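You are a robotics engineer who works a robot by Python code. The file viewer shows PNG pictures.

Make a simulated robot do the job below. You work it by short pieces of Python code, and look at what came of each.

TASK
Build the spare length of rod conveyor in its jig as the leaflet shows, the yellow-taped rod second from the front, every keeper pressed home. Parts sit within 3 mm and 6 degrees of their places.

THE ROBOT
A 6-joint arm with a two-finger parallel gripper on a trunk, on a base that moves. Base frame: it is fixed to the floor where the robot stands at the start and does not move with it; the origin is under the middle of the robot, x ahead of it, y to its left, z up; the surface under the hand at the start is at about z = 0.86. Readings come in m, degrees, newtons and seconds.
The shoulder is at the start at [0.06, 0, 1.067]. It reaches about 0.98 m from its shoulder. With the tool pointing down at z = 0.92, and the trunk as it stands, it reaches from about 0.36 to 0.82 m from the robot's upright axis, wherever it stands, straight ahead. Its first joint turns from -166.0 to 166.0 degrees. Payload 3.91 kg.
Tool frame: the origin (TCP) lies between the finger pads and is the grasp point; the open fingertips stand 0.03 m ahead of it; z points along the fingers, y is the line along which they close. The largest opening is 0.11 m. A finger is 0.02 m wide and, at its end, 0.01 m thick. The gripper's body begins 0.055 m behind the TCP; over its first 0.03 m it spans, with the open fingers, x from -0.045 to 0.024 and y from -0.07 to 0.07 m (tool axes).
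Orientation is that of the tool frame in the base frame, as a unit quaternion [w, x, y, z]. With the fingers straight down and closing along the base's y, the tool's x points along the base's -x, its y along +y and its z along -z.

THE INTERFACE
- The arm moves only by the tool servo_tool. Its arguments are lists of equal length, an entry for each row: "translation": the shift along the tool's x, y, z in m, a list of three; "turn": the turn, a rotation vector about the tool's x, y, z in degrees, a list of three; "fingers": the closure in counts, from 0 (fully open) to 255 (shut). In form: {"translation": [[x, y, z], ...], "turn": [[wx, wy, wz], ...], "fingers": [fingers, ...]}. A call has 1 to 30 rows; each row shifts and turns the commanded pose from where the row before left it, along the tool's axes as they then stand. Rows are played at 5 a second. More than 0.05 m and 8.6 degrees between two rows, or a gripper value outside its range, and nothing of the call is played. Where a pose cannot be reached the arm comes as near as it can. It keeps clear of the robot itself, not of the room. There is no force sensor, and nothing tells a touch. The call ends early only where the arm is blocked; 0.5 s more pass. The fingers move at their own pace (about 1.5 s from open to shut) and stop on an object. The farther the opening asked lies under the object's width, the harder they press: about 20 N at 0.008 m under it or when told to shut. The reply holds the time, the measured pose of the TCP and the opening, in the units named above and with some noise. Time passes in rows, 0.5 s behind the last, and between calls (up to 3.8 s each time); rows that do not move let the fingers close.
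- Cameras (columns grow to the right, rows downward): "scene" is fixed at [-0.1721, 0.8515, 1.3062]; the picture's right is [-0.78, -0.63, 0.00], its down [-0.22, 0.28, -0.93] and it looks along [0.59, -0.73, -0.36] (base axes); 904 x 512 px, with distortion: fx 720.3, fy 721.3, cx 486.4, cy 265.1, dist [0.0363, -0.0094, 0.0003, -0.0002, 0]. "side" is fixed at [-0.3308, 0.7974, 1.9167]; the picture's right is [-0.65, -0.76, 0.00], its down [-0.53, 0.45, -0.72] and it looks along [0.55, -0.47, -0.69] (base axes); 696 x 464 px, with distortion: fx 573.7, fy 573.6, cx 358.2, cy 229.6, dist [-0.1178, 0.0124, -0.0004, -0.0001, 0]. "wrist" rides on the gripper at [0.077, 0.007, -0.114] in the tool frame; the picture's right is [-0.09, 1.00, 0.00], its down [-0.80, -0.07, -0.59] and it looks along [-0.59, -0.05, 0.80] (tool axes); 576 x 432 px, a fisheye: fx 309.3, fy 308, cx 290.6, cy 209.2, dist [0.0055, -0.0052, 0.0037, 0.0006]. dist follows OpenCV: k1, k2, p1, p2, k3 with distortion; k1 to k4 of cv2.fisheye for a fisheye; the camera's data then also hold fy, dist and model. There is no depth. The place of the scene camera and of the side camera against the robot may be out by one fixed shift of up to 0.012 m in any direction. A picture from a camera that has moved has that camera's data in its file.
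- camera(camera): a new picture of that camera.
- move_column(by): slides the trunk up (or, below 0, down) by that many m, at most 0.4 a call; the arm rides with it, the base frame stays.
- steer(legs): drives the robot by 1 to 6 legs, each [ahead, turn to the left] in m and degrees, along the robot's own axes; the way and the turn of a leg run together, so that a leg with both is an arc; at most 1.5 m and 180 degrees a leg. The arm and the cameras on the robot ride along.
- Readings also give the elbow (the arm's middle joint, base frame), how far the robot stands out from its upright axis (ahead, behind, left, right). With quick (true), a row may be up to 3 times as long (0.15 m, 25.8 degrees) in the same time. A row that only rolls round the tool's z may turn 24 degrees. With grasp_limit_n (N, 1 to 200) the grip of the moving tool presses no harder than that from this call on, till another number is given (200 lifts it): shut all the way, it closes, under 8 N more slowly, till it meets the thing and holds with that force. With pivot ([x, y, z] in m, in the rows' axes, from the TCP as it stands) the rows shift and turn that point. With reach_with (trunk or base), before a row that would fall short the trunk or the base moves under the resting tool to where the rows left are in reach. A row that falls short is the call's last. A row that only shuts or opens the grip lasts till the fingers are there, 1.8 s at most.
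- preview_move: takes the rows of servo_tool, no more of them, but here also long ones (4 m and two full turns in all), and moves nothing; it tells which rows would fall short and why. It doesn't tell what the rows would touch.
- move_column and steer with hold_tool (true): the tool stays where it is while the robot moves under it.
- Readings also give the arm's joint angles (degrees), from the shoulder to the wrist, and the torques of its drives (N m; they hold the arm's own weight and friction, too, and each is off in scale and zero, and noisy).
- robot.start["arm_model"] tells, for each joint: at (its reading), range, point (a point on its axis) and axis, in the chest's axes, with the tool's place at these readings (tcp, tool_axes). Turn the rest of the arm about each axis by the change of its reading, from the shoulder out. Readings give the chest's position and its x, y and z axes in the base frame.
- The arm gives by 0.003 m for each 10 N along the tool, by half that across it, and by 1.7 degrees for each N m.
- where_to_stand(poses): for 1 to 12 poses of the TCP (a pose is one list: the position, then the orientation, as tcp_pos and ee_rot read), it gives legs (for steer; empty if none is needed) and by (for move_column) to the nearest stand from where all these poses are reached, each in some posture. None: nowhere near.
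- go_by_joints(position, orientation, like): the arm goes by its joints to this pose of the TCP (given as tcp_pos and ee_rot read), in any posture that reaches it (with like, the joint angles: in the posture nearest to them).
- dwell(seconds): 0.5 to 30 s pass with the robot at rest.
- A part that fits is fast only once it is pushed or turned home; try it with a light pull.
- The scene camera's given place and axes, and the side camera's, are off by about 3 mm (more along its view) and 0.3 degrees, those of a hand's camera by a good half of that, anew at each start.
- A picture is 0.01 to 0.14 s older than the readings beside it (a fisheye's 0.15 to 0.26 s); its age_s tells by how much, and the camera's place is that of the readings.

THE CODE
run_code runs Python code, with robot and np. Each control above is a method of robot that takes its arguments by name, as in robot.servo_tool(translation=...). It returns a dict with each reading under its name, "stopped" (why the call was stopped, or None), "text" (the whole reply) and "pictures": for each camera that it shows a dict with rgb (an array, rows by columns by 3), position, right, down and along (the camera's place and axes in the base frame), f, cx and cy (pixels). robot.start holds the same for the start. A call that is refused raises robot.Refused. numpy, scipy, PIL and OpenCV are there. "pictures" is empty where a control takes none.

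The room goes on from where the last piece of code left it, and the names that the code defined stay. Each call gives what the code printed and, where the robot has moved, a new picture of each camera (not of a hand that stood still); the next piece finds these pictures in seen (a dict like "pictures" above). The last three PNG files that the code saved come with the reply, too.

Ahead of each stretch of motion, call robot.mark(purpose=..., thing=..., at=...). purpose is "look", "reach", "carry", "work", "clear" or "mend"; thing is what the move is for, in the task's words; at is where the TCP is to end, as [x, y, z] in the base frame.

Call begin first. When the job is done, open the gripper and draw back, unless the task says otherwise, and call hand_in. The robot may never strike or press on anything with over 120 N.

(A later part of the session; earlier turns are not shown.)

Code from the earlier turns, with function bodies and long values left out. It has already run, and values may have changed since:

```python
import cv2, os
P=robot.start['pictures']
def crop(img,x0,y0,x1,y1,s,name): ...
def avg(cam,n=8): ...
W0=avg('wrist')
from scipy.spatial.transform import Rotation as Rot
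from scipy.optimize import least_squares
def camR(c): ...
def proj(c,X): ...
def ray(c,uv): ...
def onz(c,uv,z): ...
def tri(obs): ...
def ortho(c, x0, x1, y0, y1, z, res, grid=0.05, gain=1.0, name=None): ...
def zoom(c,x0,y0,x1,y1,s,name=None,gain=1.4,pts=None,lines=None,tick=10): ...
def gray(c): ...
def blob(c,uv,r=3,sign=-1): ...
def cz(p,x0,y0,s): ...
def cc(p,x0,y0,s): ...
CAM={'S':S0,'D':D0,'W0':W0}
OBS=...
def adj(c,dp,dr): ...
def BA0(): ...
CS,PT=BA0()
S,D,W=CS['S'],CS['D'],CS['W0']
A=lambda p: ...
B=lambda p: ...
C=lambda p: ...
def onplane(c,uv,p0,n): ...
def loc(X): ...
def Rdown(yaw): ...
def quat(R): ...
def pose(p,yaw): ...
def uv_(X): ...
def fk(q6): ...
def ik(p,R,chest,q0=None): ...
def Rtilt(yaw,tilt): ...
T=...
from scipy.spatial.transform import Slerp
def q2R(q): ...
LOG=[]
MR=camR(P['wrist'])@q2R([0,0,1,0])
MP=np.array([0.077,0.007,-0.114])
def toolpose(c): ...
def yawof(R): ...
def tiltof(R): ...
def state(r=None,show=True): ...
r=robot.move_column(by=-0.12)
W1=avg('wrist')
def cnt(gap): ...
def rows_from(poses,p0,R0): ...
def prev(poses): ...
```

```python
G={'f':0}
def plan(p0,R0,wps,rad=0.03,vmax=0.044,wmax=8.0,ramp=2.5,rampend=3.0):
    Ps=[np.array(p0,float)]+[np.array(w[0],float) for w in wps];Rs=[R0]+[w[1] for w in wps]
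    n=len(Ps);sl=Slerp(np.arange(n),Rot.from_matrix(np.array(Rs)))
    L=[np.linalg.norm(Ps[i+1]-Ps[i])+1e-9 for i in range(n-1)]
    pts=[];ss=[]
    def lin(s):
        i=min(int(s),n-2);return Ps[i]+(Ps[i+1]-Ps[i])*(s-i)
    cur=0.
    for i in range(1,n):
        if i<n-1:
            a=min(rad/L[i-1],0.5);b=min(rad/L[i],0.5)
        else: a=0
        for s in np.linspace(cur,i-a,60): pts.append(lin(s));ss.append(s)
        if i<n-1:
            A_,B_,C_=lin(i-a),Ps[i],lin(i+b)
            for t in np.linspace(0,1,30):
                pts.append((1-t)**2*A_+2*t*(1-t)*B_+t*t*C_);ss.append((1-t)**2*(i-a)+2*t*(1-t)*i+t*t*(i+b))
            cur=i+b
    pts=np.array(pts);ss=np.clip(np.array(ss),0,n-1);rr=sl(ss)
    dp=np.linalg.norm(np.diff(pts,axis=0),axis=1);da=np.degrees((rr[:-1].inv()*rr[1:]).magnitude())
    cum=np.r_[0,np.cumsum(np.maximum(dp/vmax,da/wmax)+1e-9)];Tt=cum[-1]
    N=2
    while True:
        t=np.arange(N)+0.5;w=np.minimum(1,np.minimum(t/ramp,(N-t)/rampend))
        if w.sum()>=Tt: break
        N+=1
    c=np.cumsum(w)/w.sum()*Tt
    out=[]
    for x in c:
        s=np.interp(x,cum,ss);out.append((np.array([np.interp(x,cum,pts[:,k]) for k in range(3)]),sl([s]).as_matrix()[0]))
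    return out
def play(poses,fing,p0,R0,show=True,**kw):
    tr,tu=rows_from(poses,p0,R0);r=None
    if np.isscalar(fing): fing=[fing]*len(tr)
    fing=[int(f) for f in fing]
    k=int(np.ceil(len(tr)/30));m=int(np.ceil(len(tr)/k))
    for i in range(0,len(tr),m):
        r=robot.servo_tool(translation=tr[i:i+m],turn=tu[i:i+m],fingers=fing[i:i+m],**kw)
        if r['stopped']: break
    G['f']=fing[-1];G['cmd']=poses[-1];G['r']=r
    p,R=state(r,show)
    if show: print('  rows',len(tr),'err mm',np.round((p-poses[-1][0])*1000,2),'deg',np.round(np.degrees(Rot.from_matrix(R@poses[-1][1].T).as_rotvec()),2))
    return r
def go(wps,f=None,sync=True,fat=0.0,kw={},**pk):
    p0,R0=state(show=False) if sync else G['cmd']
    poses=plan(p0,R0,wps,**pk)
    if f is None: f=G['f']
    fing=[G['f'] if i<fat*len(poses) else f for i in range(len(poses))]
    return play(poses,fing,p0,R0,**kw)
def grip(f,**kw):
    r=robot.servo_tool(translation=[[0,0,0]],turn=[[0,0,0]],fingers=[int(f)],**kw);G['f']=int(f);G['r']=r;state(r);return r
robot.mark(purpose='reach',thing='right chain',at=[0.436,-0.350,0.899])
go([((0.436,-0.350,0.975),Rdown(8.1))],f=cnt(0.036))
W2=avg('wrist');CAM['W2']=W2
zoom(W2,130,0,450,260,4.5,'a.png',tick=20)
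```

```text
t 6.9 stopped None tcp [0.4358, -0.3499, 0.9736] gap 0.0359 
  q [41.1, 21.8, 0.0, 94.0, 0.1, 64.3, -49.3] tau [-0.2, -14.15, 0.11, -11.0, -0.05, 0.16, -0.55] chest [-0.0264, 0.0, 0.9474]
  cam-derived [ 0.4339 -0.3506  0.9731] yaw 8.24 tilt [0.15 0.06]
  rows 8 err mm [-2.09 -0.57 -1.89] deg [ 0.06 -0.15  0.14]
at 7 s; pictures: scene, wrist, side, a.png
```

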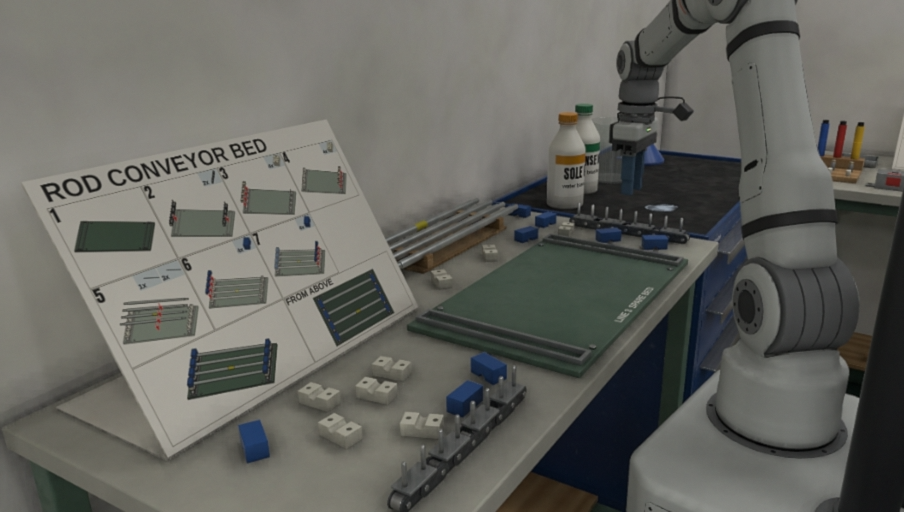

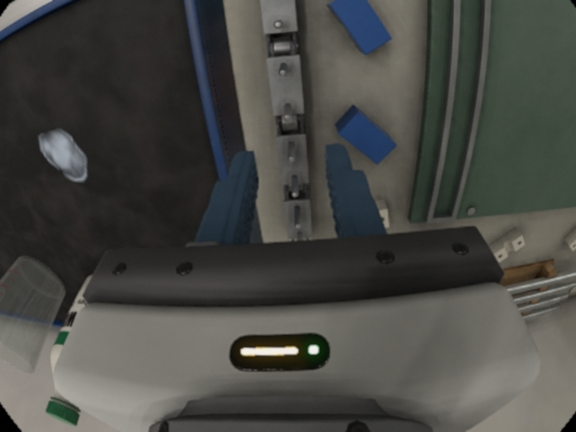

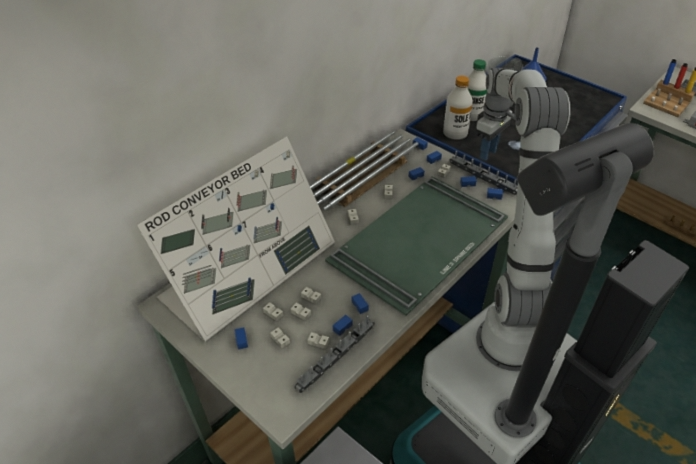

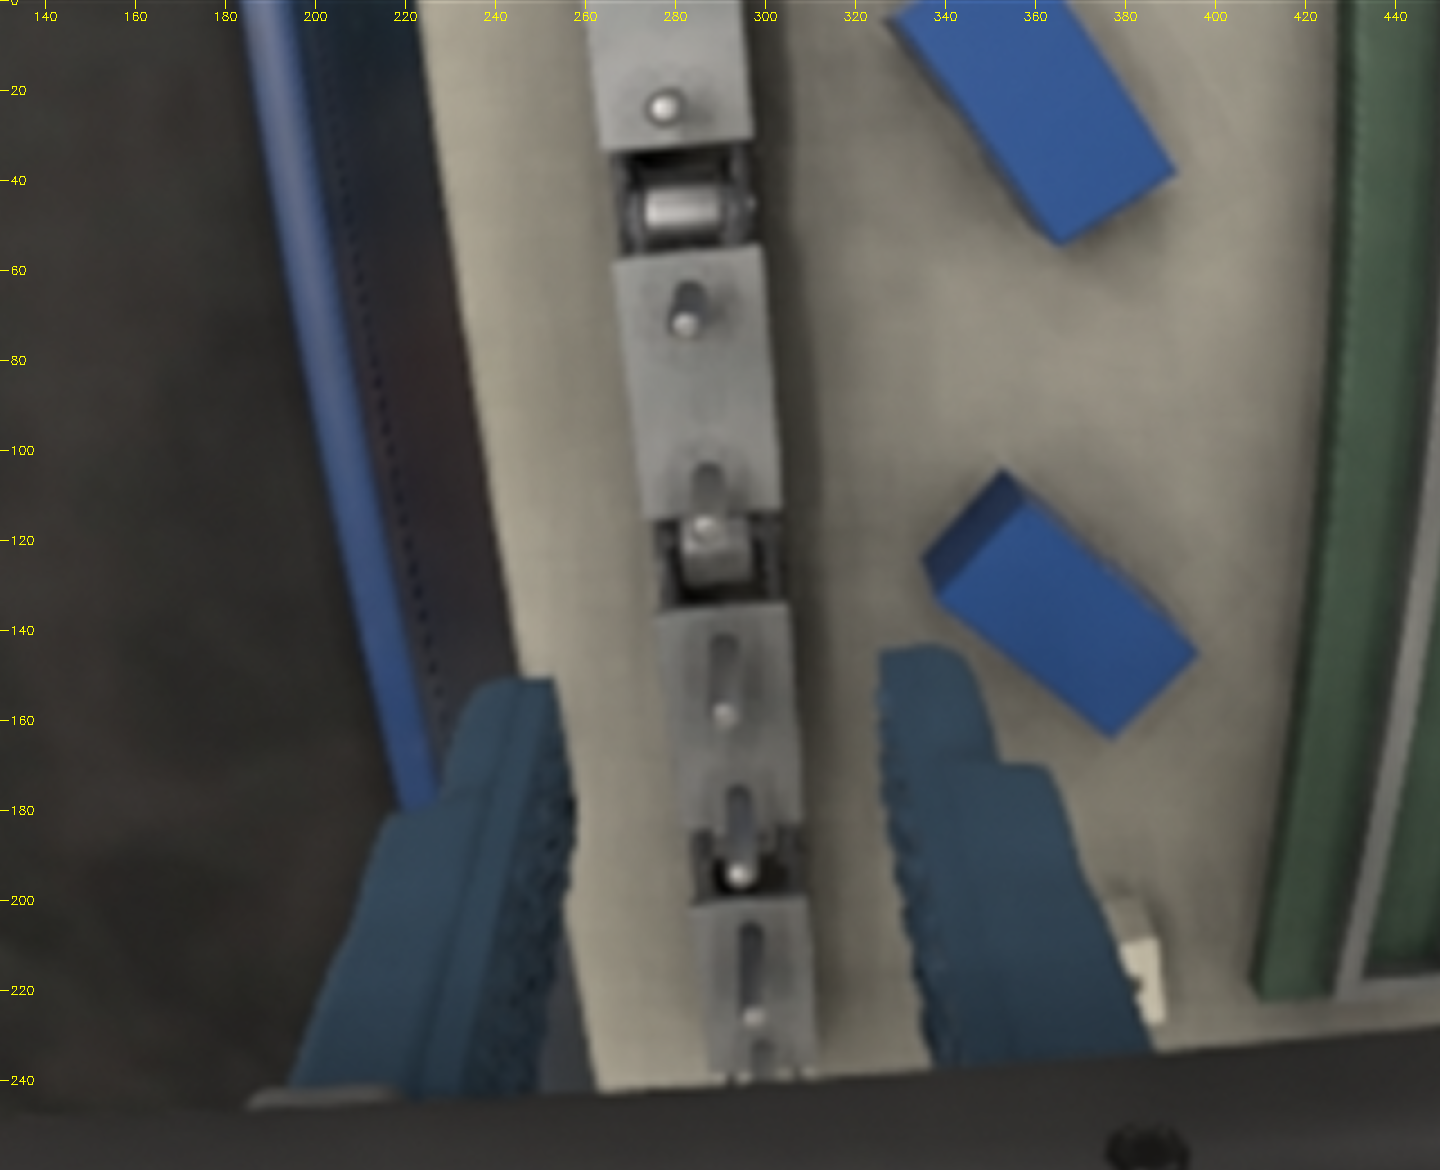

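```python
from scipy.ndimage import map_coordinates
def Rz(a): a=np.radians(a);return np.array([[np.cos(a),-np.sin(a),0],[np.sin(a),np.cos(a),0],[0,0,1]])
def rect(x0,x1,y0,y1,z): return [((x0,y0,z),(x1,y0,z)),((x1,y0,z),(x1,y1,z)),((x1,y1,z),(x0,y1,z)),((x0,y1,z),(x0,y0,z))]
DIM=dict(zt=0.8575,kL=0.044,kW=0.022,kH=0.020,sH=0.0154,pitch=0.0292,pL=0.044,pW=0.0215,cH=0.0205,tLi=0.238,tWi=0.0215,tLo=0.248,tWo=0.0315,tH=0.016,tS=0.39)
def edges(kind,d):
    if kind=='K': return rect(-d['kL']/2,d['kL']/2,-d['kW']/2,d['kW']/2,d['kH'])
    if kind=='C':
        E=[]
        for k in (-3,-1,1,3): E+=rect(k*d['pitch']-d['pL']/2,k*d['pitch']+d['pL']/2,-d['pW']/2,d['pW']/2,d['cH'])
        return E
    if kind=='J':
        E=[]
        for s in (-1,1):
            y=s*d['tS']/2
            E+=rect(-d['tLi']/2,d['tLi']/2,y-d['tWi']/2,y+d['tWi']/2,d['tH'])+rect(-d['tLo']/2,d['tLo']/2,y-d['tWo']/2,y+d['tWo']/2,d['tH'])
        return E
OBJ={'J':['J',0.3705,-0.0235,8.1],'CR':['C',0.436,-0.350,8.1],'CL':['C',0.2288,0.3727,98.1],
 'K1':['K',0.303,0.243,-12],'K2':['K',0.281,0.314,-84],'K3':['K',0.397,0.510,-26],'K4':['K',0.567,-0.2005,82],'K5':['K',0.590,-0.298,88],'K6':['K',0.668,-0.316,6],'K7':['K',0.443,-0.290,55],'K8':['K',0.360,-0.307,42]}
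def world(o,pts,d=None):
    d=d or DIM;return np.asarray(pts,float)@Rz(o[3]).T+[o[1],o[2],d['zt']]
def overlay(c,names,box,s,name=None,gain=1.5):
    L=[]
    for n in names:
        o=OBJ[n]
        for a,b in edges(o[0],DIM):
            X=world(o,np.linspace(a,b,12));L.append(proj(c,X))
    return zoom(c,*box,s,name,gain=gain,lines=L,tick=20)
overlay(W2,['J','CR','K7','K8'],(230,0,530,240),5,'a.png')
overlay(W1,['J','CR','K4','K5','K7','K8'],(40,0,340,240),5,'b.png')
overlay(S,list(OBJ),(400,190,720,420),4.5,'c.png')
```

```text
at 7 s; pictures: a.png, b.png, c.png
```

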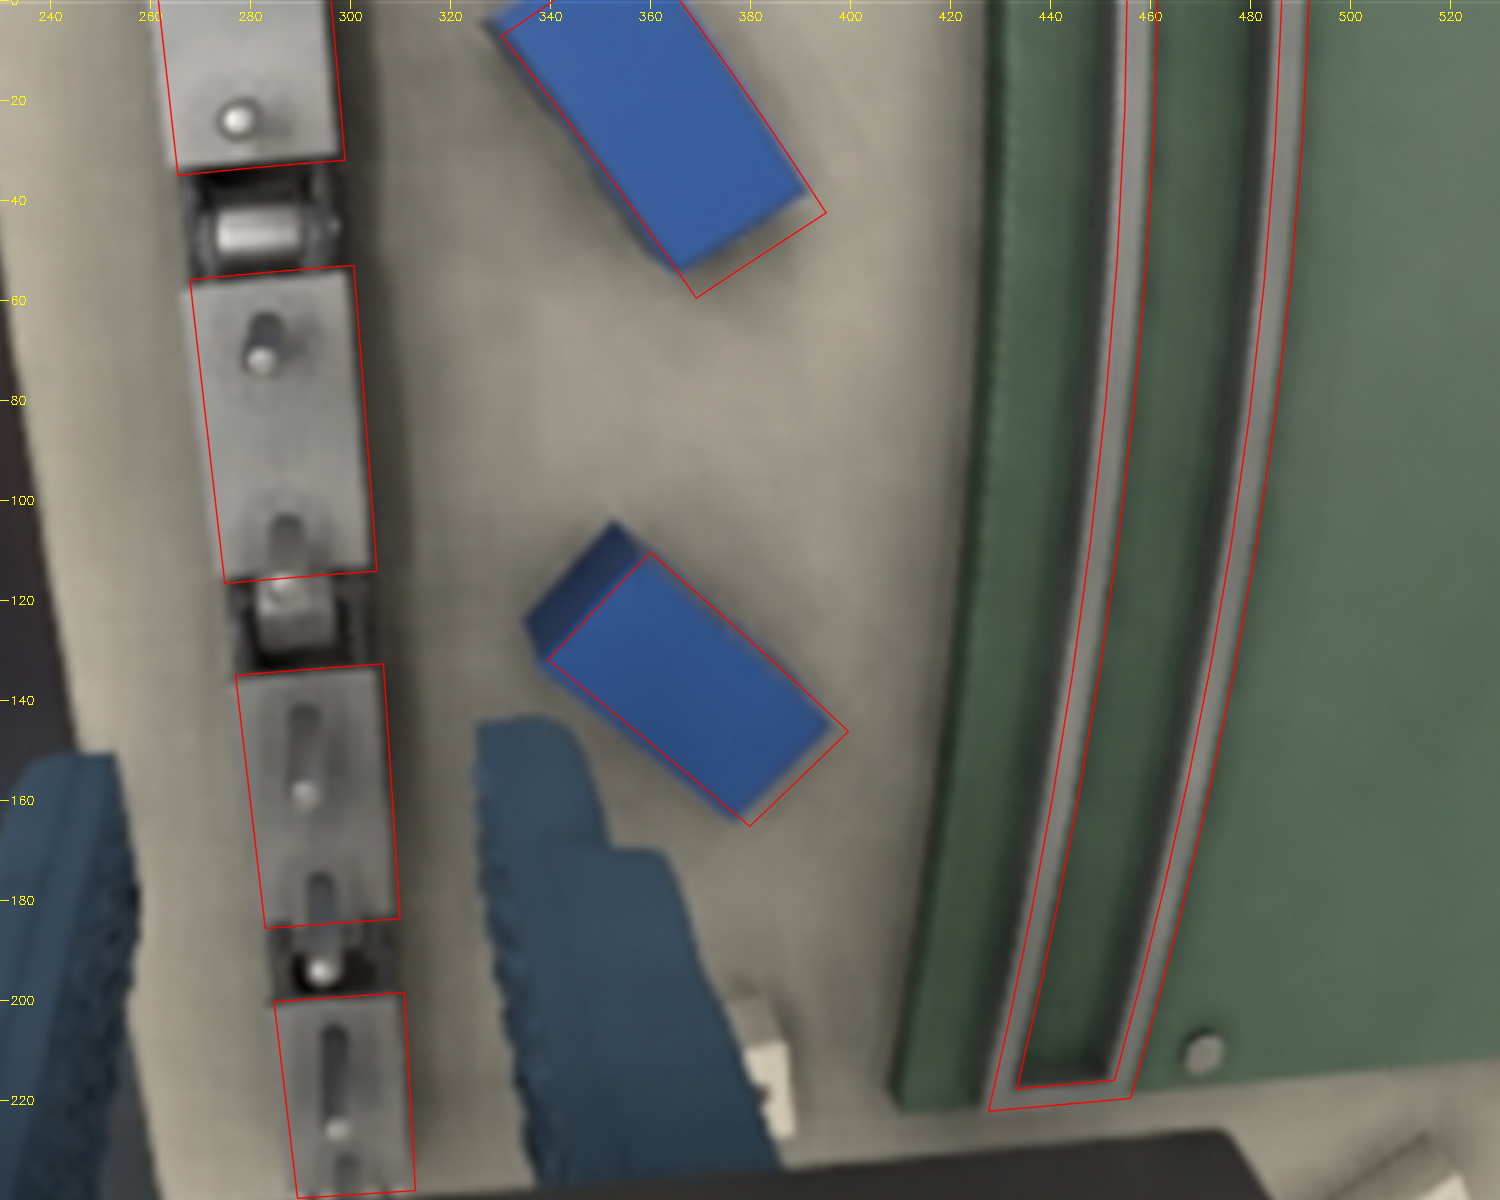

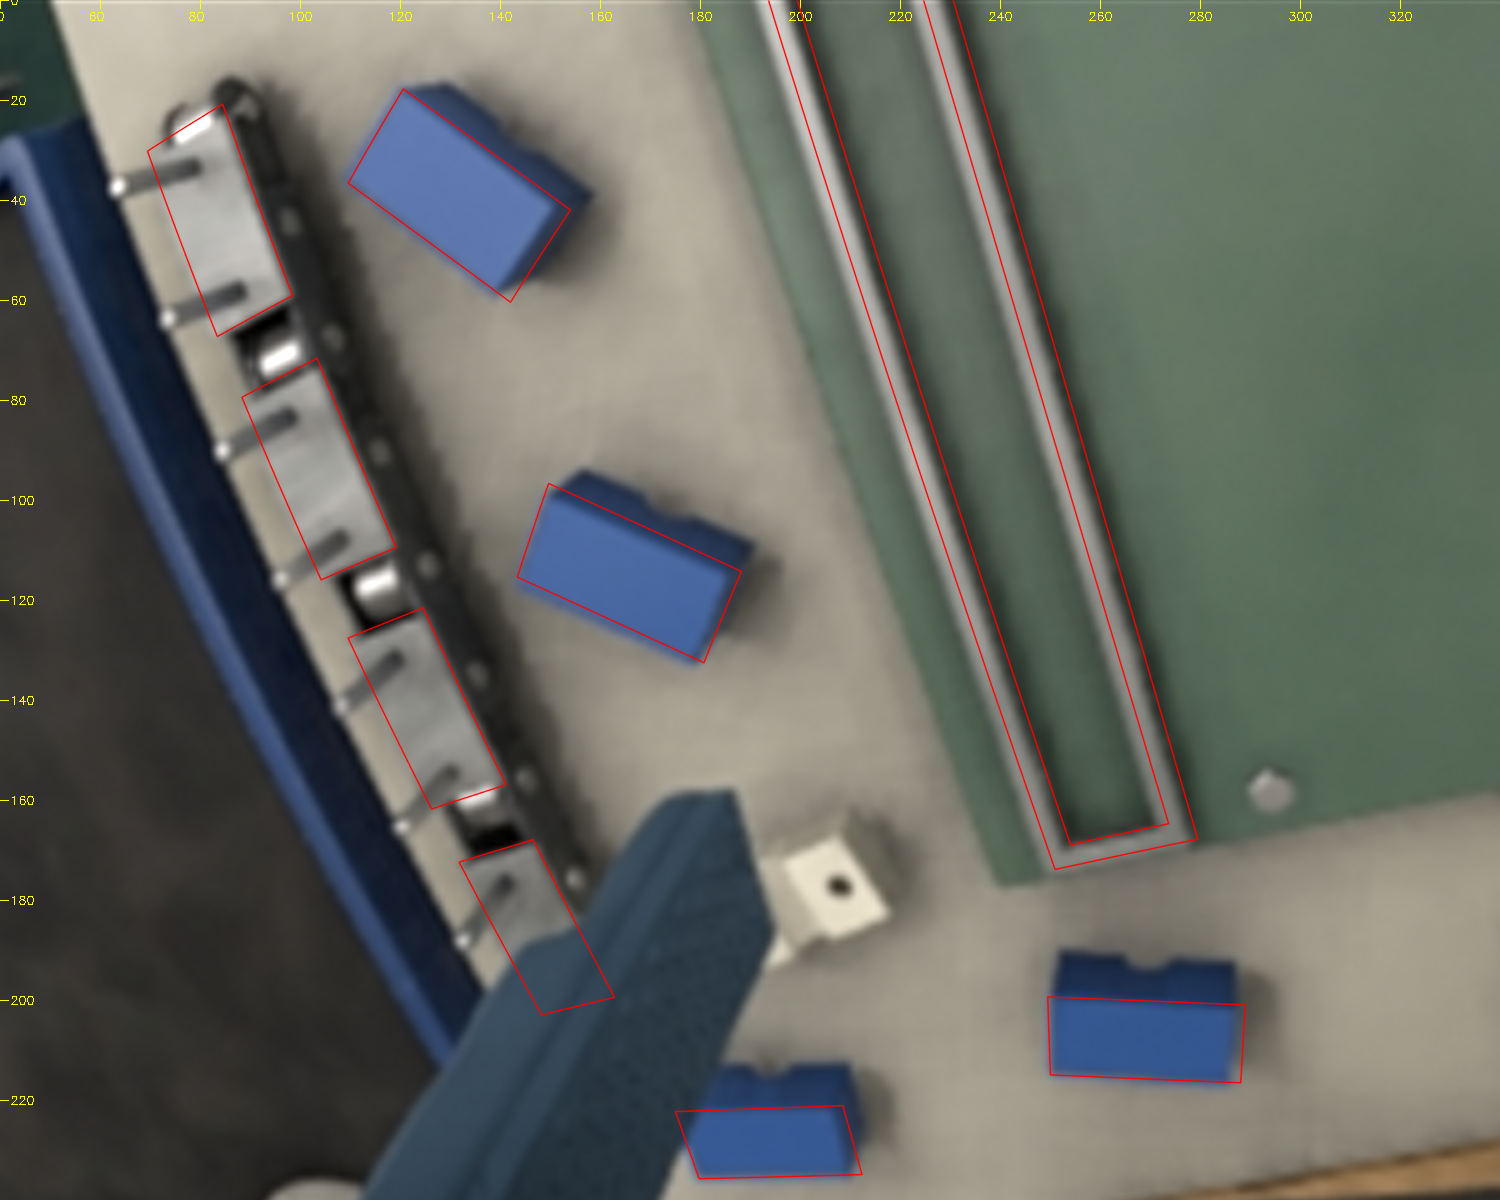

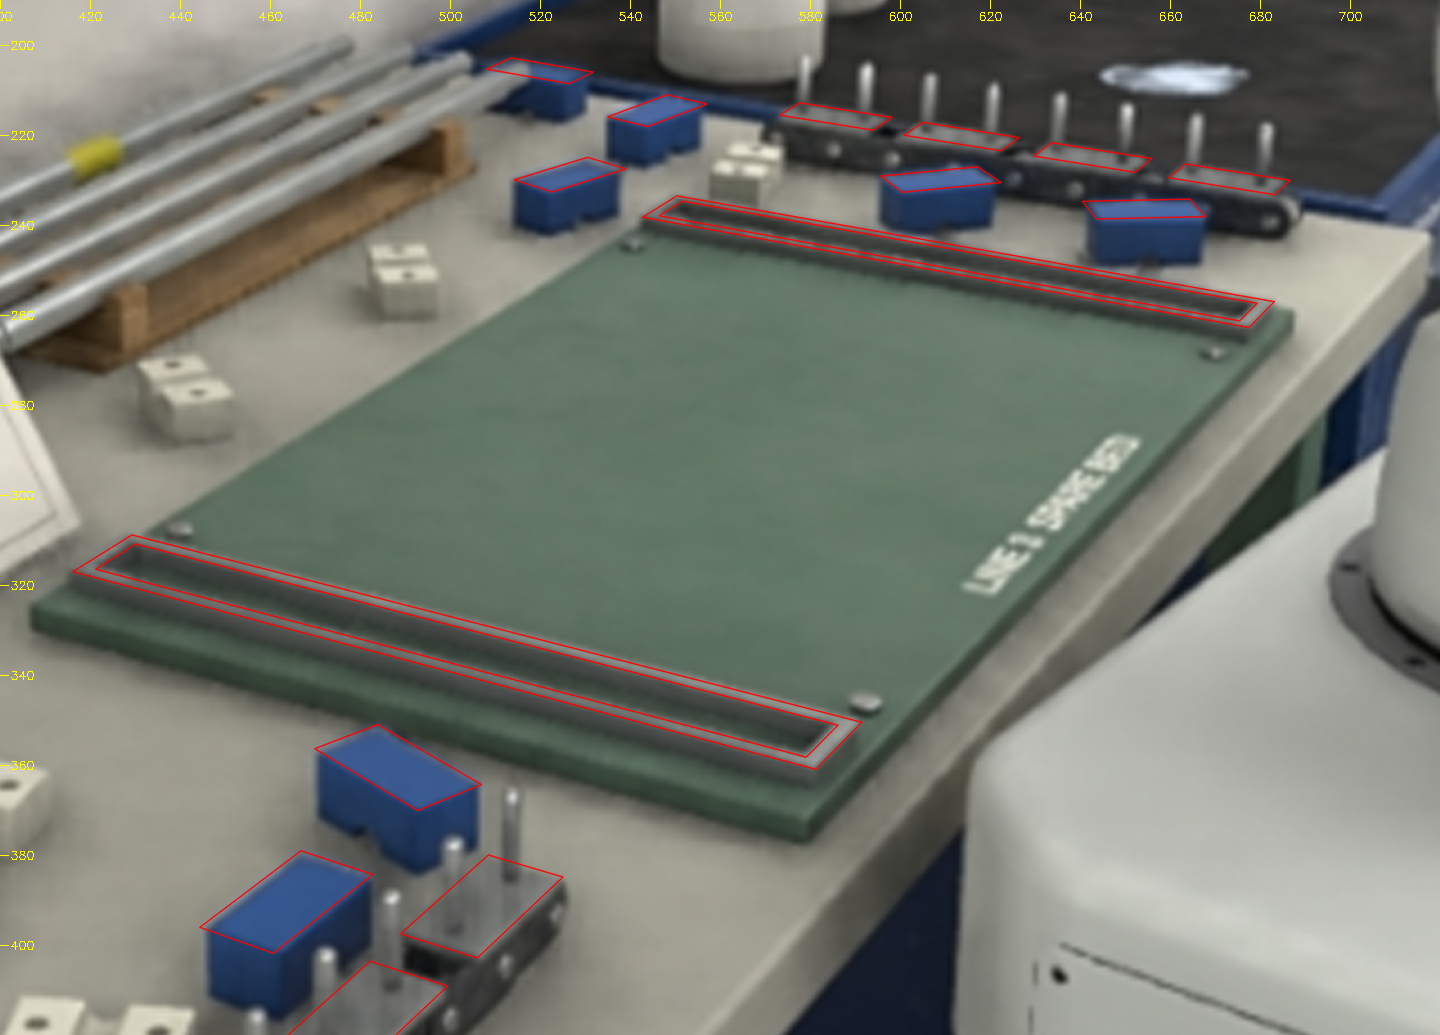

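```python
DIM.update(sL=0.044,sW=0.023,sG=0.011,pinH=0.0455,pL=0.043,kL=0.043)
for k in range(1,9):
    a,b=PT['S%da'%k],PT['S%db'%k];m=(a+b)/2;OBJ['S%d'%k]=['S',m[0],m[1],np.degrees(np.arctan2(*(a-b)[1::-1]))]
OBJ['K8'][1:3]=[0.3578,-0.308]
def rectn(x0,x1,y0,y1,z,sg=1):
    return [((x0,y0,z),(x1,y0,z),(0,-sg,0)),((x1,y0,z),(x1,y1,z),(sg,0,0)),((x1,y1,z),(x0,y1,z),(0,sg,0)),((x0,y1,z),(x0,y0,z),(-sg,0,0))]
def edges3(kind,d):
    if kind=='K':
        l,w,h=d['kL']/2,d['kW']/2,d['kH']
        return rectn(-l,l,-w,w,h)+rectn(-l,l,-w,w,0)
    if kind=='S':
        l,w,h,g=d['sL']/2,d['sW']/2,d['sH'],d['sG']/2
        return rectn(-l,-g,-w,w,h)+rectn(g,l,-w,w,h)
    if kind=='C':
        E=[]
        for k in (-3,-1,1,3): E+=rectn(k*d['pitch']-d['pL']/2,k*d['pitch']+d['pL']/2,-d['pW']/2,d['pW']/2,d['cH'])
        return E
    if kind=='J':
        E=[]
        for s in (-1,1):
            y=s*d['tS']/2
            E+=rectn(-d['tLi']/2,d['tLi']/2,y-d['tWi']/2,y+d['tWi']/2,d['tH'],-1)+rectn(-d['tLo']/2,d['tLo']/2,y-d['tWo']/2,y+d['tWo']/2,d['tH'])
        return E
def edges(kind,d): return [(a,b) for a,b,n in edges3(kind,d)]
def points(kind,d):
    if kind=='S': return np.array([[d['pitch']/2,0,d['sH']],[-d['pitch']/2,0,d['sH']]])
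    if kind=='C': return np.array([[(k-3.5)*d['pitch'],0,d['pinH']] for k in range(8)])
def world(o,pts,d=None):
    d=d or DIM;return np.asarray(pts,float)@Rz(o[3]).T+[o[1],o[2],d['zt']+(o[4] if len(o)>4 else 0)]
TOOLCAM=dict(P['wrist']);TOOLCAM['position']=MP;TOOLCAM['right'],TOOLCAM['down'],TOOLCAM['along']=MR
def handmask(c):
    m=np.zeros(c['rgb'].shape[:2],np.uint8)
    if c['model']!='fisheye': return m
    cv2.fillPoly(m,[np.array([[40,432],[70,290],[96,241],[290,237],[490,220],[510,270],[560,432]])],1)
    g=c.get('gap',0.11)/2
    for s in (-1,1):
        for (z0,z1,t,w) in ((0.0,0.031,0.011,0.0105),(-0.06,0.002,0.019,0.012)):
            X=np.array([[x,s*y,z] for x in (-w,w) for y in (g-0.0005,g+t) for z in np.linspace(z0,z1,4)])
            cv2.fillConvexPoly(m,cv2.convexHull(proj(TOOLCAM,X).astype(np.int32)),1)
    return cv2.dilate(m,np.ones((5,5),np.uint8))
def find_edges(c,o,rng=2.0,mask=None,step=4,d=None,wf=None):
    d=d or DIM;img=c.get('f32',c['rgb']).astype(np.float32);lum=img.mean(2);blu=img[...,2]-img[...,0]
    if mask is None: mask=handmask(c)
    H,Wd=lum.shape;out=[];wf=wf or (lambda X:world(o,X,d))
    for ei,(a,b,n) in enumerate(edges3(o[0],d)):
        a,b,n=map(np.array,(a,b,n));mid=wf((a+b)/2);nw=wf((a+b)/2+n)-mid
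        vd=np.asarray(c['position'])-mid;vd/=np.linalg.norm(vd);fac=nw@vd
        ch=lum;sg=-1
        if o[0]=='K':
            if ei>=4:
                if fac<0.12: continue
                ch=blu
            elif fac<0: ch=blu
            elif fac<0.25: continue
        if o[0]=='C':
            if fac>0.2 and n[1]!=0: continue
            if n[1]!=0: sg=0
        if o[0]=='S' and (ei in (1,7) or 0<fac<0.2): continue
        Lp=np.linalg.norm(proj(c,wf(a))-proj(c,wf(b)));N=int(max(1,Lp/step));e=min(0.4,2.5/max(Lp,1))
        for t in (np.linspace(e,1-e,N) if N>1 else [0.5]):
            if o[0]=='K' and ei in (4,6) and abs(t-.5)<0.2: continue
            X=a+(b-a)*t;u=proj(c,wf(X));tg=proj(c,wf(X+(b-a)*1e-3))-u;tg/=np.linalg.norm(tg);nr=np.array([-tg[1],tg[0]])
            if (proj(c,wf(X+n*1e-4))-u)@nr<0: nr=-nr
            if not(4<u[0]<Wd-5 and 3<u[1]<H-5) or mask[int(u[1]),int(u[0])]: continue
            s=np.arange(-rng-1,rng+1.01,0.25);Q=u+s[:,None,None]*nr+np.array([-1,0,1])[None,:,None]*tg
            pr=map_coordinates(ch,[Q[...,1],Q[...,0]],order=1,mode='nearest').mean(1)
            g=pr[4:]-pr[:-4];g=np.abs(g) if sg==0 else g*sg;g=np.convolve(g,[.25,.5,.25],'same');sc=s[2:-2];i=np.argmax(g[1:-1])+1
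            if i<2 or i>len(g)-3 or g[i]<3.5: continue
            w=np.clip(g[max(0,i-5):i+6]-0.6*g[i],0,None);off=(w*sc[max(0,i-5):i+6]).sum()/w.sum()
            out.append((ei,t,*(u+off*nr),*nr))
    return np.array(out).reshape(-1,6)
W0['gap']=W1['gap']=0.11;W2['gap']=0.036
CAL=dict(sh=np.array([-0.0077,-0.004,-0.0065]),S=np.array([-0.0029,-0.0018,-0.0018,0.0034,-0.0014,-0.0013]),D=np.array([0.0009,0.0008,0.0002,-0.0031,0.0019,0.0014]),M=np.zeros(6))
def calcam(c,cal=None,own=None):
    cal=cal or CAL
    if c['model']=='fisheye':
        p,R=toolpose(c);q=adj(c,R@cal['M'][:3],R@cal['M'][3:])
        if own is not None: q=adj(q,own[:3],own[3:])
        return q
    k='S' if c['f']>700 else 'D';return adj(c,cal['sh']+cal[k][:3],cal[k][3:])
def toolcam(cal=None):
    cal=cal or CAL;return adj(TOOLCAM,cal['M'][:3],cal['M'][3:])
POBS=[]
for k,n,uv,s in OBS:
    if n[0]=='S': POBS.append((k,n[:2],'ab'.index(n[2]),uv,s))
    elif n[:2]=='CL': POBS.append((k,'CL',7-int(n[2]),uv,1.0))
    elif n[:2]=='CR': POBS.append((k,'CR',7-int(n[2]),uv,1.0))
for i,p in enumerate([(118,187),(168,318),(222,451),(280,580),(341,706),(402,826),(462,940)]): POBS.append(('W1','CR',i,cz(p,40,0,5),0.7))
for i,p in enumerate([(238,119),(262,360),(283,587),(304,793),(321,970),(337,1130)]): POBS.append(('W2','CR',i+1,cz(p,230,0,5),0.7))
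for n,j in [('S6',0),('S6',1),('S7',0),('S7',1),('S8',1)]: POBS.append(('W1',n,j,blob(W1,proj(W1,world(OBJ[n],points('S',DIM)[j])),2),0.3))
FOBS=[((0.01,-0.018,0.03),(252.9,150.9)),((0.01,0.018,0.03),(325.3,144.4)),((0.01,-0.055,0.03),(186.9,158.5)),((0.01,0.055,0.03),(395,141.5))]
print([np.round(proj(TOOLCAM,X)-uv,2) for X,uv in FOBS])
VIS={'S':['J','K1','K2','K3','K4','K5','K7','K8']+['S%d'%k for k in range(1,6)],'D':['J','K1','K2','K3','K4','K5','K7','K8']+['S%d'%k for k in range(1,6)],
 'W0':['J','CR','K4','K5','K6','K7','S6','S7','S8'],'W1':['J','CR','K4','K5','K7','K8','S6','S7'],'W2':['J','CR','K7','K8']}
OWN={}
EOBS={}
def detect(rng,only=None):
    for k in (only or VIS):
        c=calcam(CAM[k],own=OWN.get(k));m=handmask(c)
        for n in VIS[k]: EOBS[k,n]=find_edges(c,OBJ[n],rng,m)
def BA(sp=0.0004,sr=0.06,verbose=True):
    wk=[k for k in VIS if CAM[k]['model']=='fisheye'];on=sorted({n for k in VIS for n in VIS[k]}|{o[1] for o in POBS});dk=list(DIM)
    x0=np.r_[CAL['sh'],CAL['S'],CAL['D'],CAL['M'],[DIM[k] for k in dk],np.concatenate([OWN.get(k,np.zeros(6)) for k in wk]),np.concatenate([[OBJ[n][1],OBJ[n][2],np.radians(OBJ[n][3])] for n in on])]
    def un(x):
        cal=dict(sh=x[:3],S=x[3:9],D=x[9:15],M=x[15:21]);i=21;d=dict(zip(dk,x[i:i+len(dk)]));i+=len(dk)
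        own={k:x[i+6*j:i+6*j+6] for j,k in enumerate(wk)};i+=6*len(wk)
        ob={n:[OBJ[n][0],x[i+3*j],x[i+3*j+1],np.degrees(x[i+3*j+2])]+OBJ[n][4:] for j,n in enumerate(on)};return cal,d,own,ob
    def f(x,rep=False):
        cal,d,own,ob=un(x);cs={k:calcam(CAM[k],cal,own.get(k)) for k in VIS}
        r=[cal['sh']/0.006,cal['S']/([.003]*3+[.005]*3),cal['D']/([.003]*3+[.005]*3),cal['M']/([.0012]*3+[.0025]*3),(x[21:21+len(dk)]-x0[21:21+len(dk)])/0.005]
        for k in wk: r.append(own[k]/([sp]*3+[np.radians(sr)]*3))
        r=[np.concatenate(r)];r2=[]
        EE={kind:np.array([(a,b) for a,b,n in edges3(kind,d)]) for kind in 'KSCJ'}
        for (k,n),e in EOBS.items():
            if not len(e): continue
            E=EE[ob[n][0]][e[:,0].astype(int)];X=E[:,0]+(E[:,1]-E[:,0])*e[:,1:2]
            res=((proj(cs[k],world(ob[n],X,d))-e[:,2:4])*e[:,4:6]).sum(1)
            if rep: print(k,n,len(res),'rms %.2f med %.2f'%(res.std(),np.median(np.abs(res))),end=' | ')
            r2.append(np.sign(res)*np.sqrt(np.log1p((res/0.4)**2))*min(0.8,np.sqrt(25/len(res))))
        for k,n,j,uv,s in POBS:
            res=(proj(cs[k],world(ob[n],points(ob[n][0],d)[j],d))-uv)/s;r2.append(np.sign(res)*np.sqrt(2*np.log1p(res**2/2)))
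        tc=toolcam(cal)
        for X,uv in FOBS: r2.append((proj(tc,X)-uv)/[0.5,1.5])
        return np.concatenate(r+r2)
    s=least_squares(f,x0,x_scale=0.001,max_nfev=12,diff_step=None)
    cal,d,own,ob=un(s.x);CAL.update(cal);DIM.update(d);OWN.update(own);OBJ.update(ob)
    if verbose:
        f(s.x,True);print('\ncost',s.cost);print(CAL);print({k:round(v*1000,2) for k,v in DIM.items()})
        for k in wk: print(k,np.round(own[k][:3]*1000,2),np.round(np.degrees(own[k][3:]),2))
        for n in on: print(n,np.round(OBJ[n][1:],4),end='; ')
import time;t0=time.time()
detect(2.5);BA(verbose=False);detect(1.5);BA();print(time.time()-t0)
```

```text
[array([0.91, 0.09]), array([-1.56,  0.99]), array([-0.02, -0.2 ]), array([-1.42,  0.37])]
S J 281 rms 0.23 med 0.27 | S K1 24 rms 0.17 med 0.05 | S K2 28 rms 0.16 med 0.05 | S K3 18 rms 0.11 med 0.16 | S K4 16 rms 0.30 med 0.22 | S K5 12 rms 0.37 med 0.15 | S K7 15 rms 0.19 med 0.20 | S K8 14 rms 0.18 med 0.24 | S S1 14 rms 0.09 med 0.08 | S S2 18 rms 0.11 med 0.12 | S S3 16 rms 0.07 med 0.04 | S S4 16 rms 0.12 med 0.06 | S S5 15 rms 0.18 med 0.10 | D J 170 rms 0.12 med 0.17 | D K1 14 rms 0.23 med 0.08 | D K2 16 rms 0.19 med 0.08 | D K3 9 rms 0.17 med 0.14 | D K4 11 rms 0.19 med 0.15 | D K5 9 rms 0.15 med 0.13 | D K7 11 rms 0.26 med 0.11 | D K8 9 rms 0.06 med 0.05 | D S1 8 rms 0.14 med 0.09 | D S2 8 rms 0.19 med 0.12 | D S3 8 rms 0.11 med 0.06 | D S4 8 rms 0.17 med 0.13 | D S5 8 rms 0.06 med 0.04 | W0 J 196 rms 0.15 med 0.12 | W0 CR 41 rms 0.38 med 0.19 | W0 K4 24 rms 0.14 med 0.08 | W0 K5 20 rms 0.15 med 0.11 | W0 K6 20 rms 0.24 med 0.13 | W0 K7 22 rms 0.33 med 0.10 | W0 S6 11 rms 0.13 med 0.09 | W0 S7 11 rms 0.08 med 0.09 | W0 S8 10 rms 0.08 med 0.03 | W1 J 238 rms 0.18 med 0.15 | W1 CR 37 rms 0.38 med 0.20 | W1 K4 30 rms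 0.14 med 0.08 | W1 K5 18 rms 0.30 med 0.13 | W1 K7 30 rms 0.11 med 0.07 | W1 K8 39 rms 0.19 med 0.12 | W1 S6 11 rms 0.07 med 0.06 | W1 S7 20 rms 0.11 med 0.12 | W2 J 230 rms 0.08 med 0.05 | W2 CR 102 rms 0.25 med 0.16 | W2 K7 30 rms 0.05 med 0.03 | W2 K8 17 rms 0.07 med 0.08 | 
cost 83.63246187110175
{'sh': array([-0.0048, -0.0056, -0.0096]), 'S': array([-0.0015, -0.0029, -0.0022,  0.0018, -0.0015, -0.0033]), 'D': array([ 0.0003,  0.0015, -0.0002, -0.0039,  0.0011, -0.    ]), 'M': array([-0.0005,  0.0001,  0.0013,  0.0023, -0.0019,  0.002 ])}
{'zt': np.float64(857.72), 'kL': np.float64(41.81), 'kW': np.float64(21.77), 'kH': np.float64(18.79), 'sH': np.float64(14.53), 'pitch': np.float64(29.05), 'pL': np.float64(42.1), 'pW': np.float64(21.74), 'cH': np.float64(19.2), 'tLi': np.float64(237.98), 'tWi': np.float64(21.04), 'tLo': np.float64(248.32), 'tWo': np.float64(31.78), 'tH': np.float64(15.46), 'tS': np.float64(390.42), 'sL': np.float64(42.49), 'sW': np.float64(22.56), 'sG': np.float64(11.07), 'pinH': np.float64(44.66)}
W0 [ 0.17 -0.25  0.22] [-0.02 -0.03 -0.03]
W1 [-0.38  0.22 -0.1 ] [-0.01  0.02 -0.  ]
W2 [ 0.24  0.06 -0.08] [ 0.01 -0.    0.01]
CL [ 0.2301  0.371  98.0429]; CR [ 0.4371 -0.3515  7.9044]; J [ 0.372  -0.0256  7.996 ]; K1 [  0.3037   0.2414 -10.9321]; K2 [  0.2812   0.3116 -83.0926]; K3 [  0.3967   0.5065 -24.6576]; K4 [ 0.5679 -0.2023 80.136 ]; K5 [ 0.591  -0.3009 87.1836]; K6 [ 0.67   -0.3194  7.6552]; K7 [ 0.4445 -0.2924 55.8657]; K8 [ 0.359  -0.3091 40.6217]; S1 [ 0.398   0.3123 17.8568]; S2 [ 0.3746  0.3594 17.2423]; S3 [ 0.4152  0.4089 11.4904]; S4 [0.3449 0.4384 1.211 ]; S5 [ 0.2844  0.3779 30.7949]; S6 [  0.5457   0.059  -29.3548]; S7 [  0.5614  -0.0847 -43.5119]; S8 [  0.5273  -0.2776 -71.2113]; 61.843544483184814
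at 7 s; pictures: none, as the robot has not moved
```

```python
o=OBJ['CR']
go([((o[1],o[2],0.898),Rdown(o[3]))],vmax=0.03)
W3=avg('wrist');W3['gap']=0.036;CAM['W3']=W3
overlay(calcam(W3),['J','CR','K7','K8'],(200,0,530,250),4.5,'a.png')
```

```text
t 8.4 stopped None tcp [0.4391, -0.3507, 0.8993] gap 0.0359 
  q [41.0, 26.7, 0.0, 98.8, 0.1, 54.7, -48.7] tau [-0.28, -14.13, 0.44, -10.87, 0.08, 0.15, -0.62] chest [-0.0264, 0.0, 0.9474]
  cam-derived [ 0.4381 -0.3521  0.8989] yaw 7.62 tilt [0.07 0.15]
  rows 6 err mm [ 0.99 -0.64  0.91] deg [ 0.15 -0.07 -0.29]
at 8 s; pictures: scene, wrist, side, a.png
```

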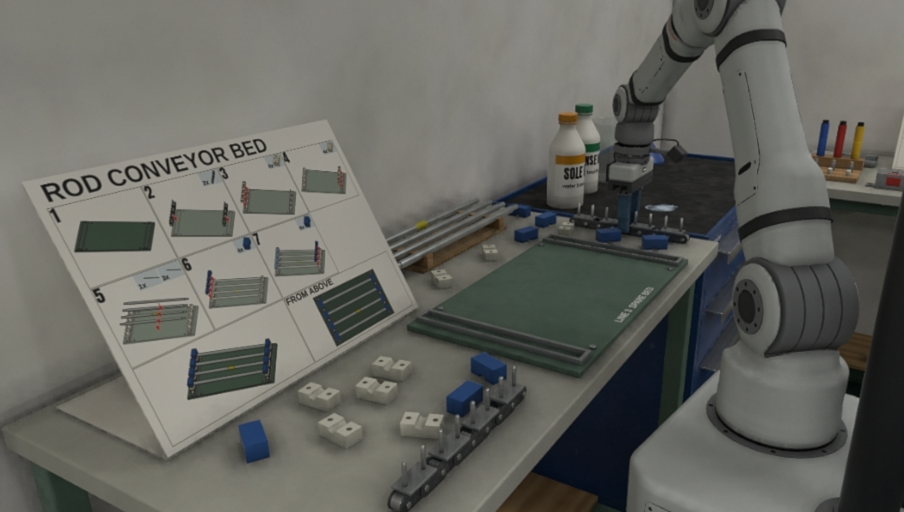

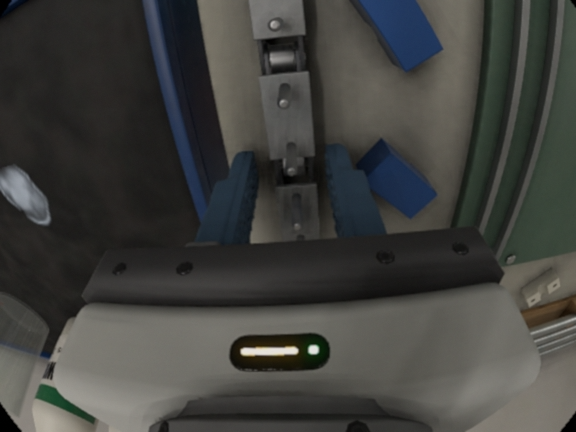

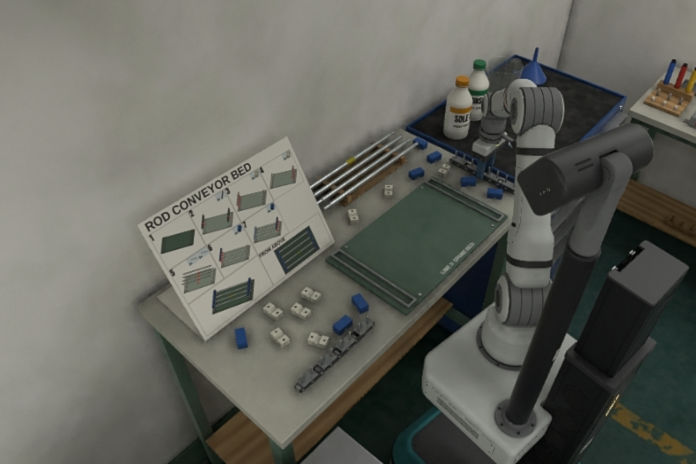

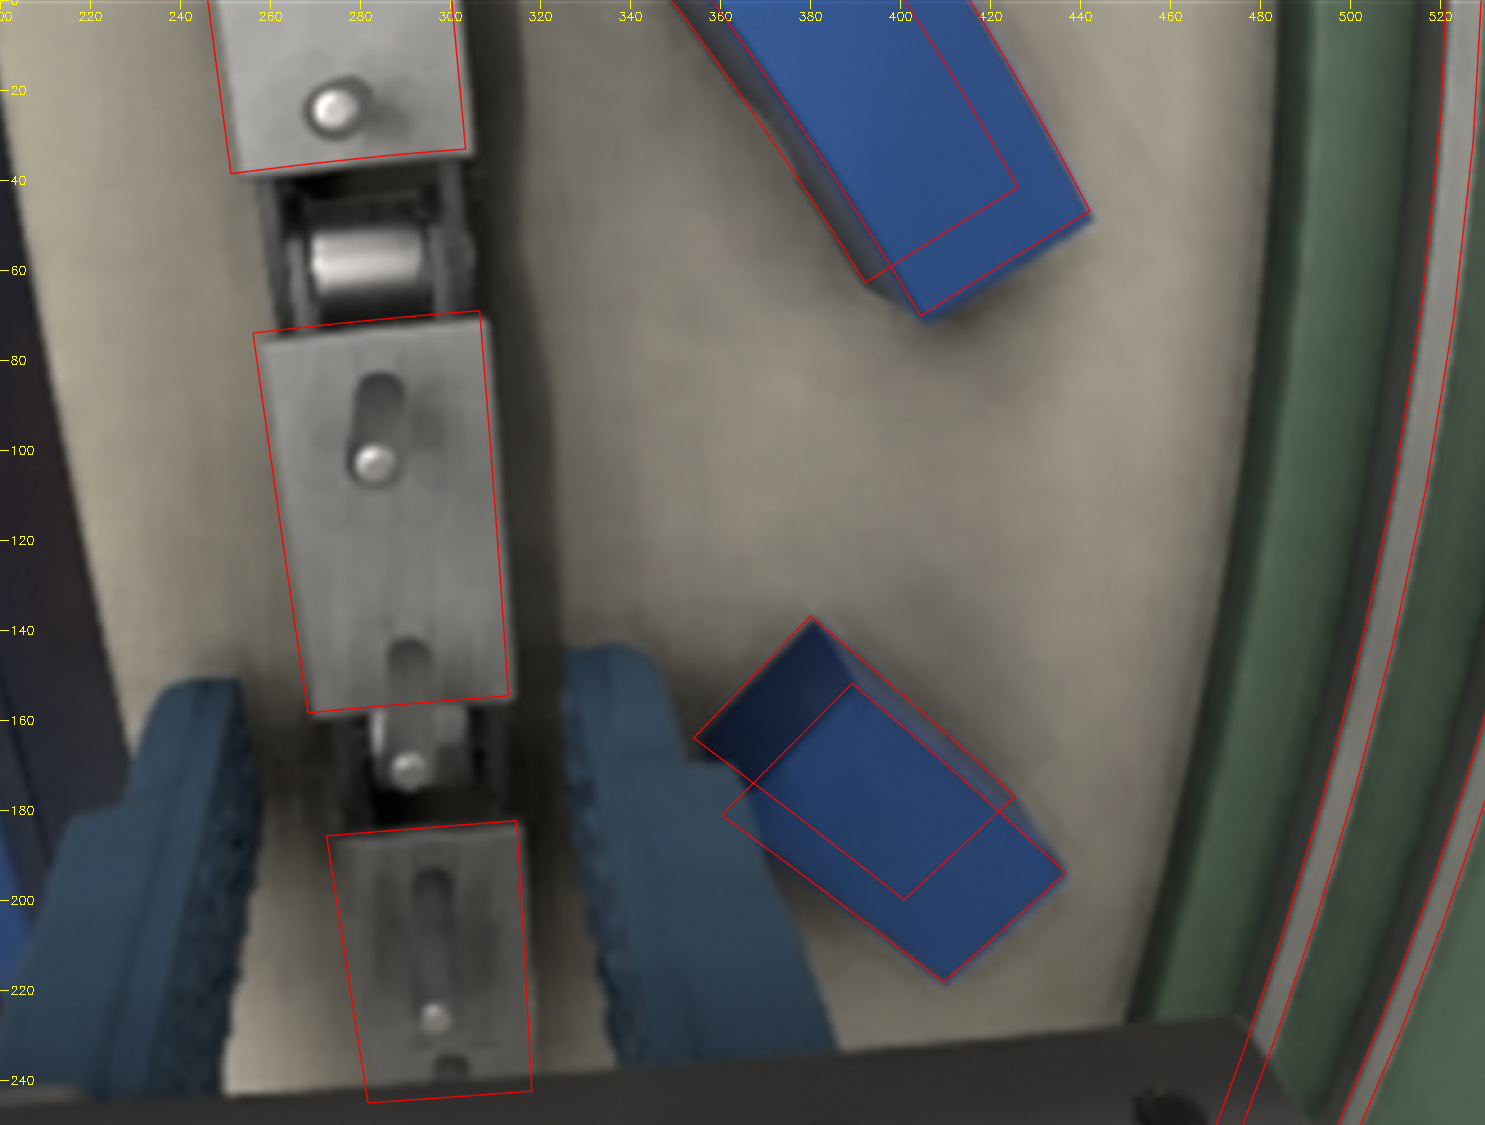

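```python
VIS['W3']=['J','CR','K7','K8']
def locate(c,names,rngs=(3,1.5),sp=0.001,sr=0.2,own=None,mask=None,show=True,pts=[]):
    own=np.zeros(6) if own is None else own
    m=handmask(c) if mask is None else mask
    EE={kind:np.array([(a,b) for a,b,n in edges3(kind,DIM)]) for kind in 'KSCJ'}
    for rng in rngs:
        cc_=calcam(c,own=own);Xs=[];es=[];ws=[]
        for n in names:
            e=find_edges(cc_,OBJ[n],rng,m)
            if not len(e): continue
            E=EE[OBJ[n][0]][e[:,0].astype(int)];Xs.append(world(OBJ[n],E[:,0]+(E[:,1]-E[:,0])*e[:,1:2]));es.append(e);ws.append(np.full(len(e),min(0.8,np.sqrt(25/len(e)))))
        X=np.vstack(Xs);e=np.vstack(es);w=np.concatenate(ws)
        def f(x):
            q=calcam(c,own=x);res=((proj(q,X)-e[:,2:4])*e[:,4:6]).sum(1);f.res=res
            return np.r_[x/([sp]*3+[np.radians(sr)]*3),np.sign(res)*np.sqrt(np.log1p((res/0.4)**2))*w,np.ravel([(proj(q,Xp)-u)/0.4 for Xp,u in pts])]
        s=least_squares(f,own,x_scale=0.001);own=s.x
    p,R=truetool(c,own)
    if show: print('located n',len(e),'med %.2f'%np.median(np.abs(f.res)),'own',np.round(own[:3]*1000,2),np.round(np.degrees(own[3:]),2),'sd',np.round(np.sqrt(np.diag(np.linalg.inv(s.jac.T@s.jac)))[:3]*1000,2),'\n  tool',p,'yaw %.2f'%yawof(R),'tilt',np.round(tiltof(R),2))
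    return own
def truetool(c,own):
    q=calcam(c,own=own);t=toolcam();R=camR(q).T@camR(t);return q['position']-R@t['position'],R
OWN['W3']=locate(W3,VIS['W3'])
detect(1.5);BA(sp=0.0006,sr=0.12)
for k in OWN:
    p,R=truetool(CAM[k],OWN[k]);print('\n',k,p,'yaw %.2f'%yawof(R),np.round(tiltof(R),2),end='')
```

```text
located n 401 med 0.10 own [-0.86 -0.71  0.61] [-0.08 -0.03  0.01] sd [0.23 0.18 0.18] 
  tool [ 0.4373 -0.353   0.8996] yaw 7.63 tilt [0.1  0.07]
S J 281 rms 0.22 med 0.25 | S K1 24 rms 0.15 med 0.06 | S K2 28 rms 0.16 med 0.07 | S K3 18 rms 0.12 med 0.13 | S K4 16 rms 0.30 med 0.21 | S K5 12 rms 0.37 med 0.17 | S K7 15 rms 0.20 med 0.19 | S K8 14 rms 0.18 med 0.26 | S S1 14 rms 0.09 med 0.07 | S S2 18 rms 0.11 med 0.12 | S S3 16 rms 0.07 med 0.04 | S S4 16 rms 0.12 med 0.06 | S S5 15 rms 0.18 med 0.10 | D J 169 rms 0.11 med 0.17 | D K1 14 rms 0.23 med 0.08 | D K2 16 rms 0.19 med 0.07 | D K3 9 rms 0.18 med 0.11 | D K4 11 rms 0.19 med 0.15 | D K5 9 rms 0.16 med 0.12 | D K7 11 rms 0.26 med 0.12 | D K8 9 rms 0.07 med 0.06 | D S1 8 rms 0.14 med 0.09 | D S2 8 rms 0.19 med 0.12 | D S3 8 rms 0.10 med 0.06 | D S4 8 rms 0.17 med 0.13 | D S5 8 rms 0.06 med 0.04 | W0 J 196 rms 0.16 med 0.12 | W0 CR 41 rms 0.38 med 0.17 | W0 K4 24 rms 0.15 med 0.08 | W0 K5 20 rms 0.16 med 0.09 | W0 K6 20 rms 0.24 med 0.14 | W0 K7 22 rms 0.33 med 0.12 | W0 S6 11 rms 0.13 med 0.09 | W0 S7 11 rms 0.08 med 0.09 | W0 S8 10 rms 0.08 med 0.04 | W1 J 238 rms 0.18 med 0.17 | W1 CR 37 rms 0.38 med 0.19 | W1 K4 28 rms 0.14 med 0.08 | W1 K5 18 rms 0.30 med 0.13 | W1 K7 30 rms 0.10 med 0.10 | W1 K8 39 rms 0.18 med 0.08 | W1 S6 11 rms 0.07 med 0.05 | W1 S7 20 rms 0.11 med 0.11 | W2 J 230 rms 0.09 med 0.05 | W2 CR 102 rms 0.24 med 0.15 | W2 K7 30 rms 0.07 med 0.04 | W2 K8 17 rms 0.09 med 0.10 | W3 J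 225 rms 0.07 med 0.05 | W3 CR 112 rms 0.32 med 0.16 | W3 K7 36 rms 0.10 med 0.07 | W3 K8 28 rms 0.13 med 0.08 | 
cost 91.38389723828934
{'sh': array([-0.005 , -0.0052, -0.009 ]), 'S': array([-0.0016, -0.0027, -0.0023,  0.0019, -0.0014, -0.003 ]), 'D': array([ 0.0004,  0.0014,  0.    , -0.0037,  0.0013,  0.0002]), 'M': array([-0.0005, -0.0001,  0.0013,  0.0011, -0.0021,  0.0014])}
{'zt': np.float64(857.63), 'kL': np.float64(41.81), 'kW': np.float64(21.83), 'kH': np.float64(18.91), 'sH': np.float64(14.67), 'pitch': np.float64(29.03), 'pL': np.float64(41.98), 'pW': np.float64(21.66), 'cH': np.float64(19.4), 'tLi': np.float64(237.96), 'tWi': np.float64(20.99), 'tLo': np.float64(248.3), 'tWo': np.float64(31.85), 'tH': np.float64(15.67), 'tS': np.float64(390.62), 'sL': np.float64(42.5), 'sW': np.float64(22.58), 'sG': np.float64(11.07), 'pinH': np.float64(44.79)}
W0 [ 0.17 -0.2   0.26] [-0.03 -0.06 -0.04]
W1 [-0.35  0.4  -0.14] [-0.03 -0.02 -0.  ]
W2 [ 0.6   0.25 -0.37] [ 0.05 -0.01 -0.  ]
W3 [-0.37 -0.4   0.34] [-0.03 -0.   -0.  ]
CL [ 0.2302  0.3714 98.0307]; CR [ 0.4374 -0.3511  7.923 ]; J [ 0.3721 -0.0252  8.0275]; K1 [  0.3039   0.2418 -10.8799]; K2 [  0.2814   0.3119 -83.0828]; K3 [  0.3969   0.5071 -24.6394]; K4 [ 0.5682 -0.2019 80.093 ]; K5 [ 0.5913 -0.3005 87.1501]; K6 [ 0.6703 -0.319   7.6415]; K7 [ 0.4447 -0.2921 55.8104]; K8 [ 0.3594 -0.3089 40.4443]; S1 [ 0.3982  0.3127 17.8976]; S2 [ 0.3747  0.3598 17.2855]; S3 [ 0.4153  0.4094 11.5345]; S4 [0.345  0.4389 1.2379]; S5 [ 0.2846  0.3784 30.8264]; S6 [  0.5459   0.0595 -29.3132]; S7 [  0.5616  -0.0843 -43.4925]; S8 [  0.5276  -0.2772 -71.2231]; 
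 W0 [ 0.4666 -0.1645  1.1645] yaw -0.04 [ 0.06 -0.03]
 W1 [ 0.44   -0.1645  1.0447] yaw -0.02 [ 0.1  -0.07]
 W2 [ 0.4345 -0.3502  0.9728] yaw 8.24 [0.16 0.11]
 W3 [ 0.4377 -0.3526  0.8992] yaw 7.61 [0.07 0.13]
at 8 s; pictures: none, as the robot has not moved
```

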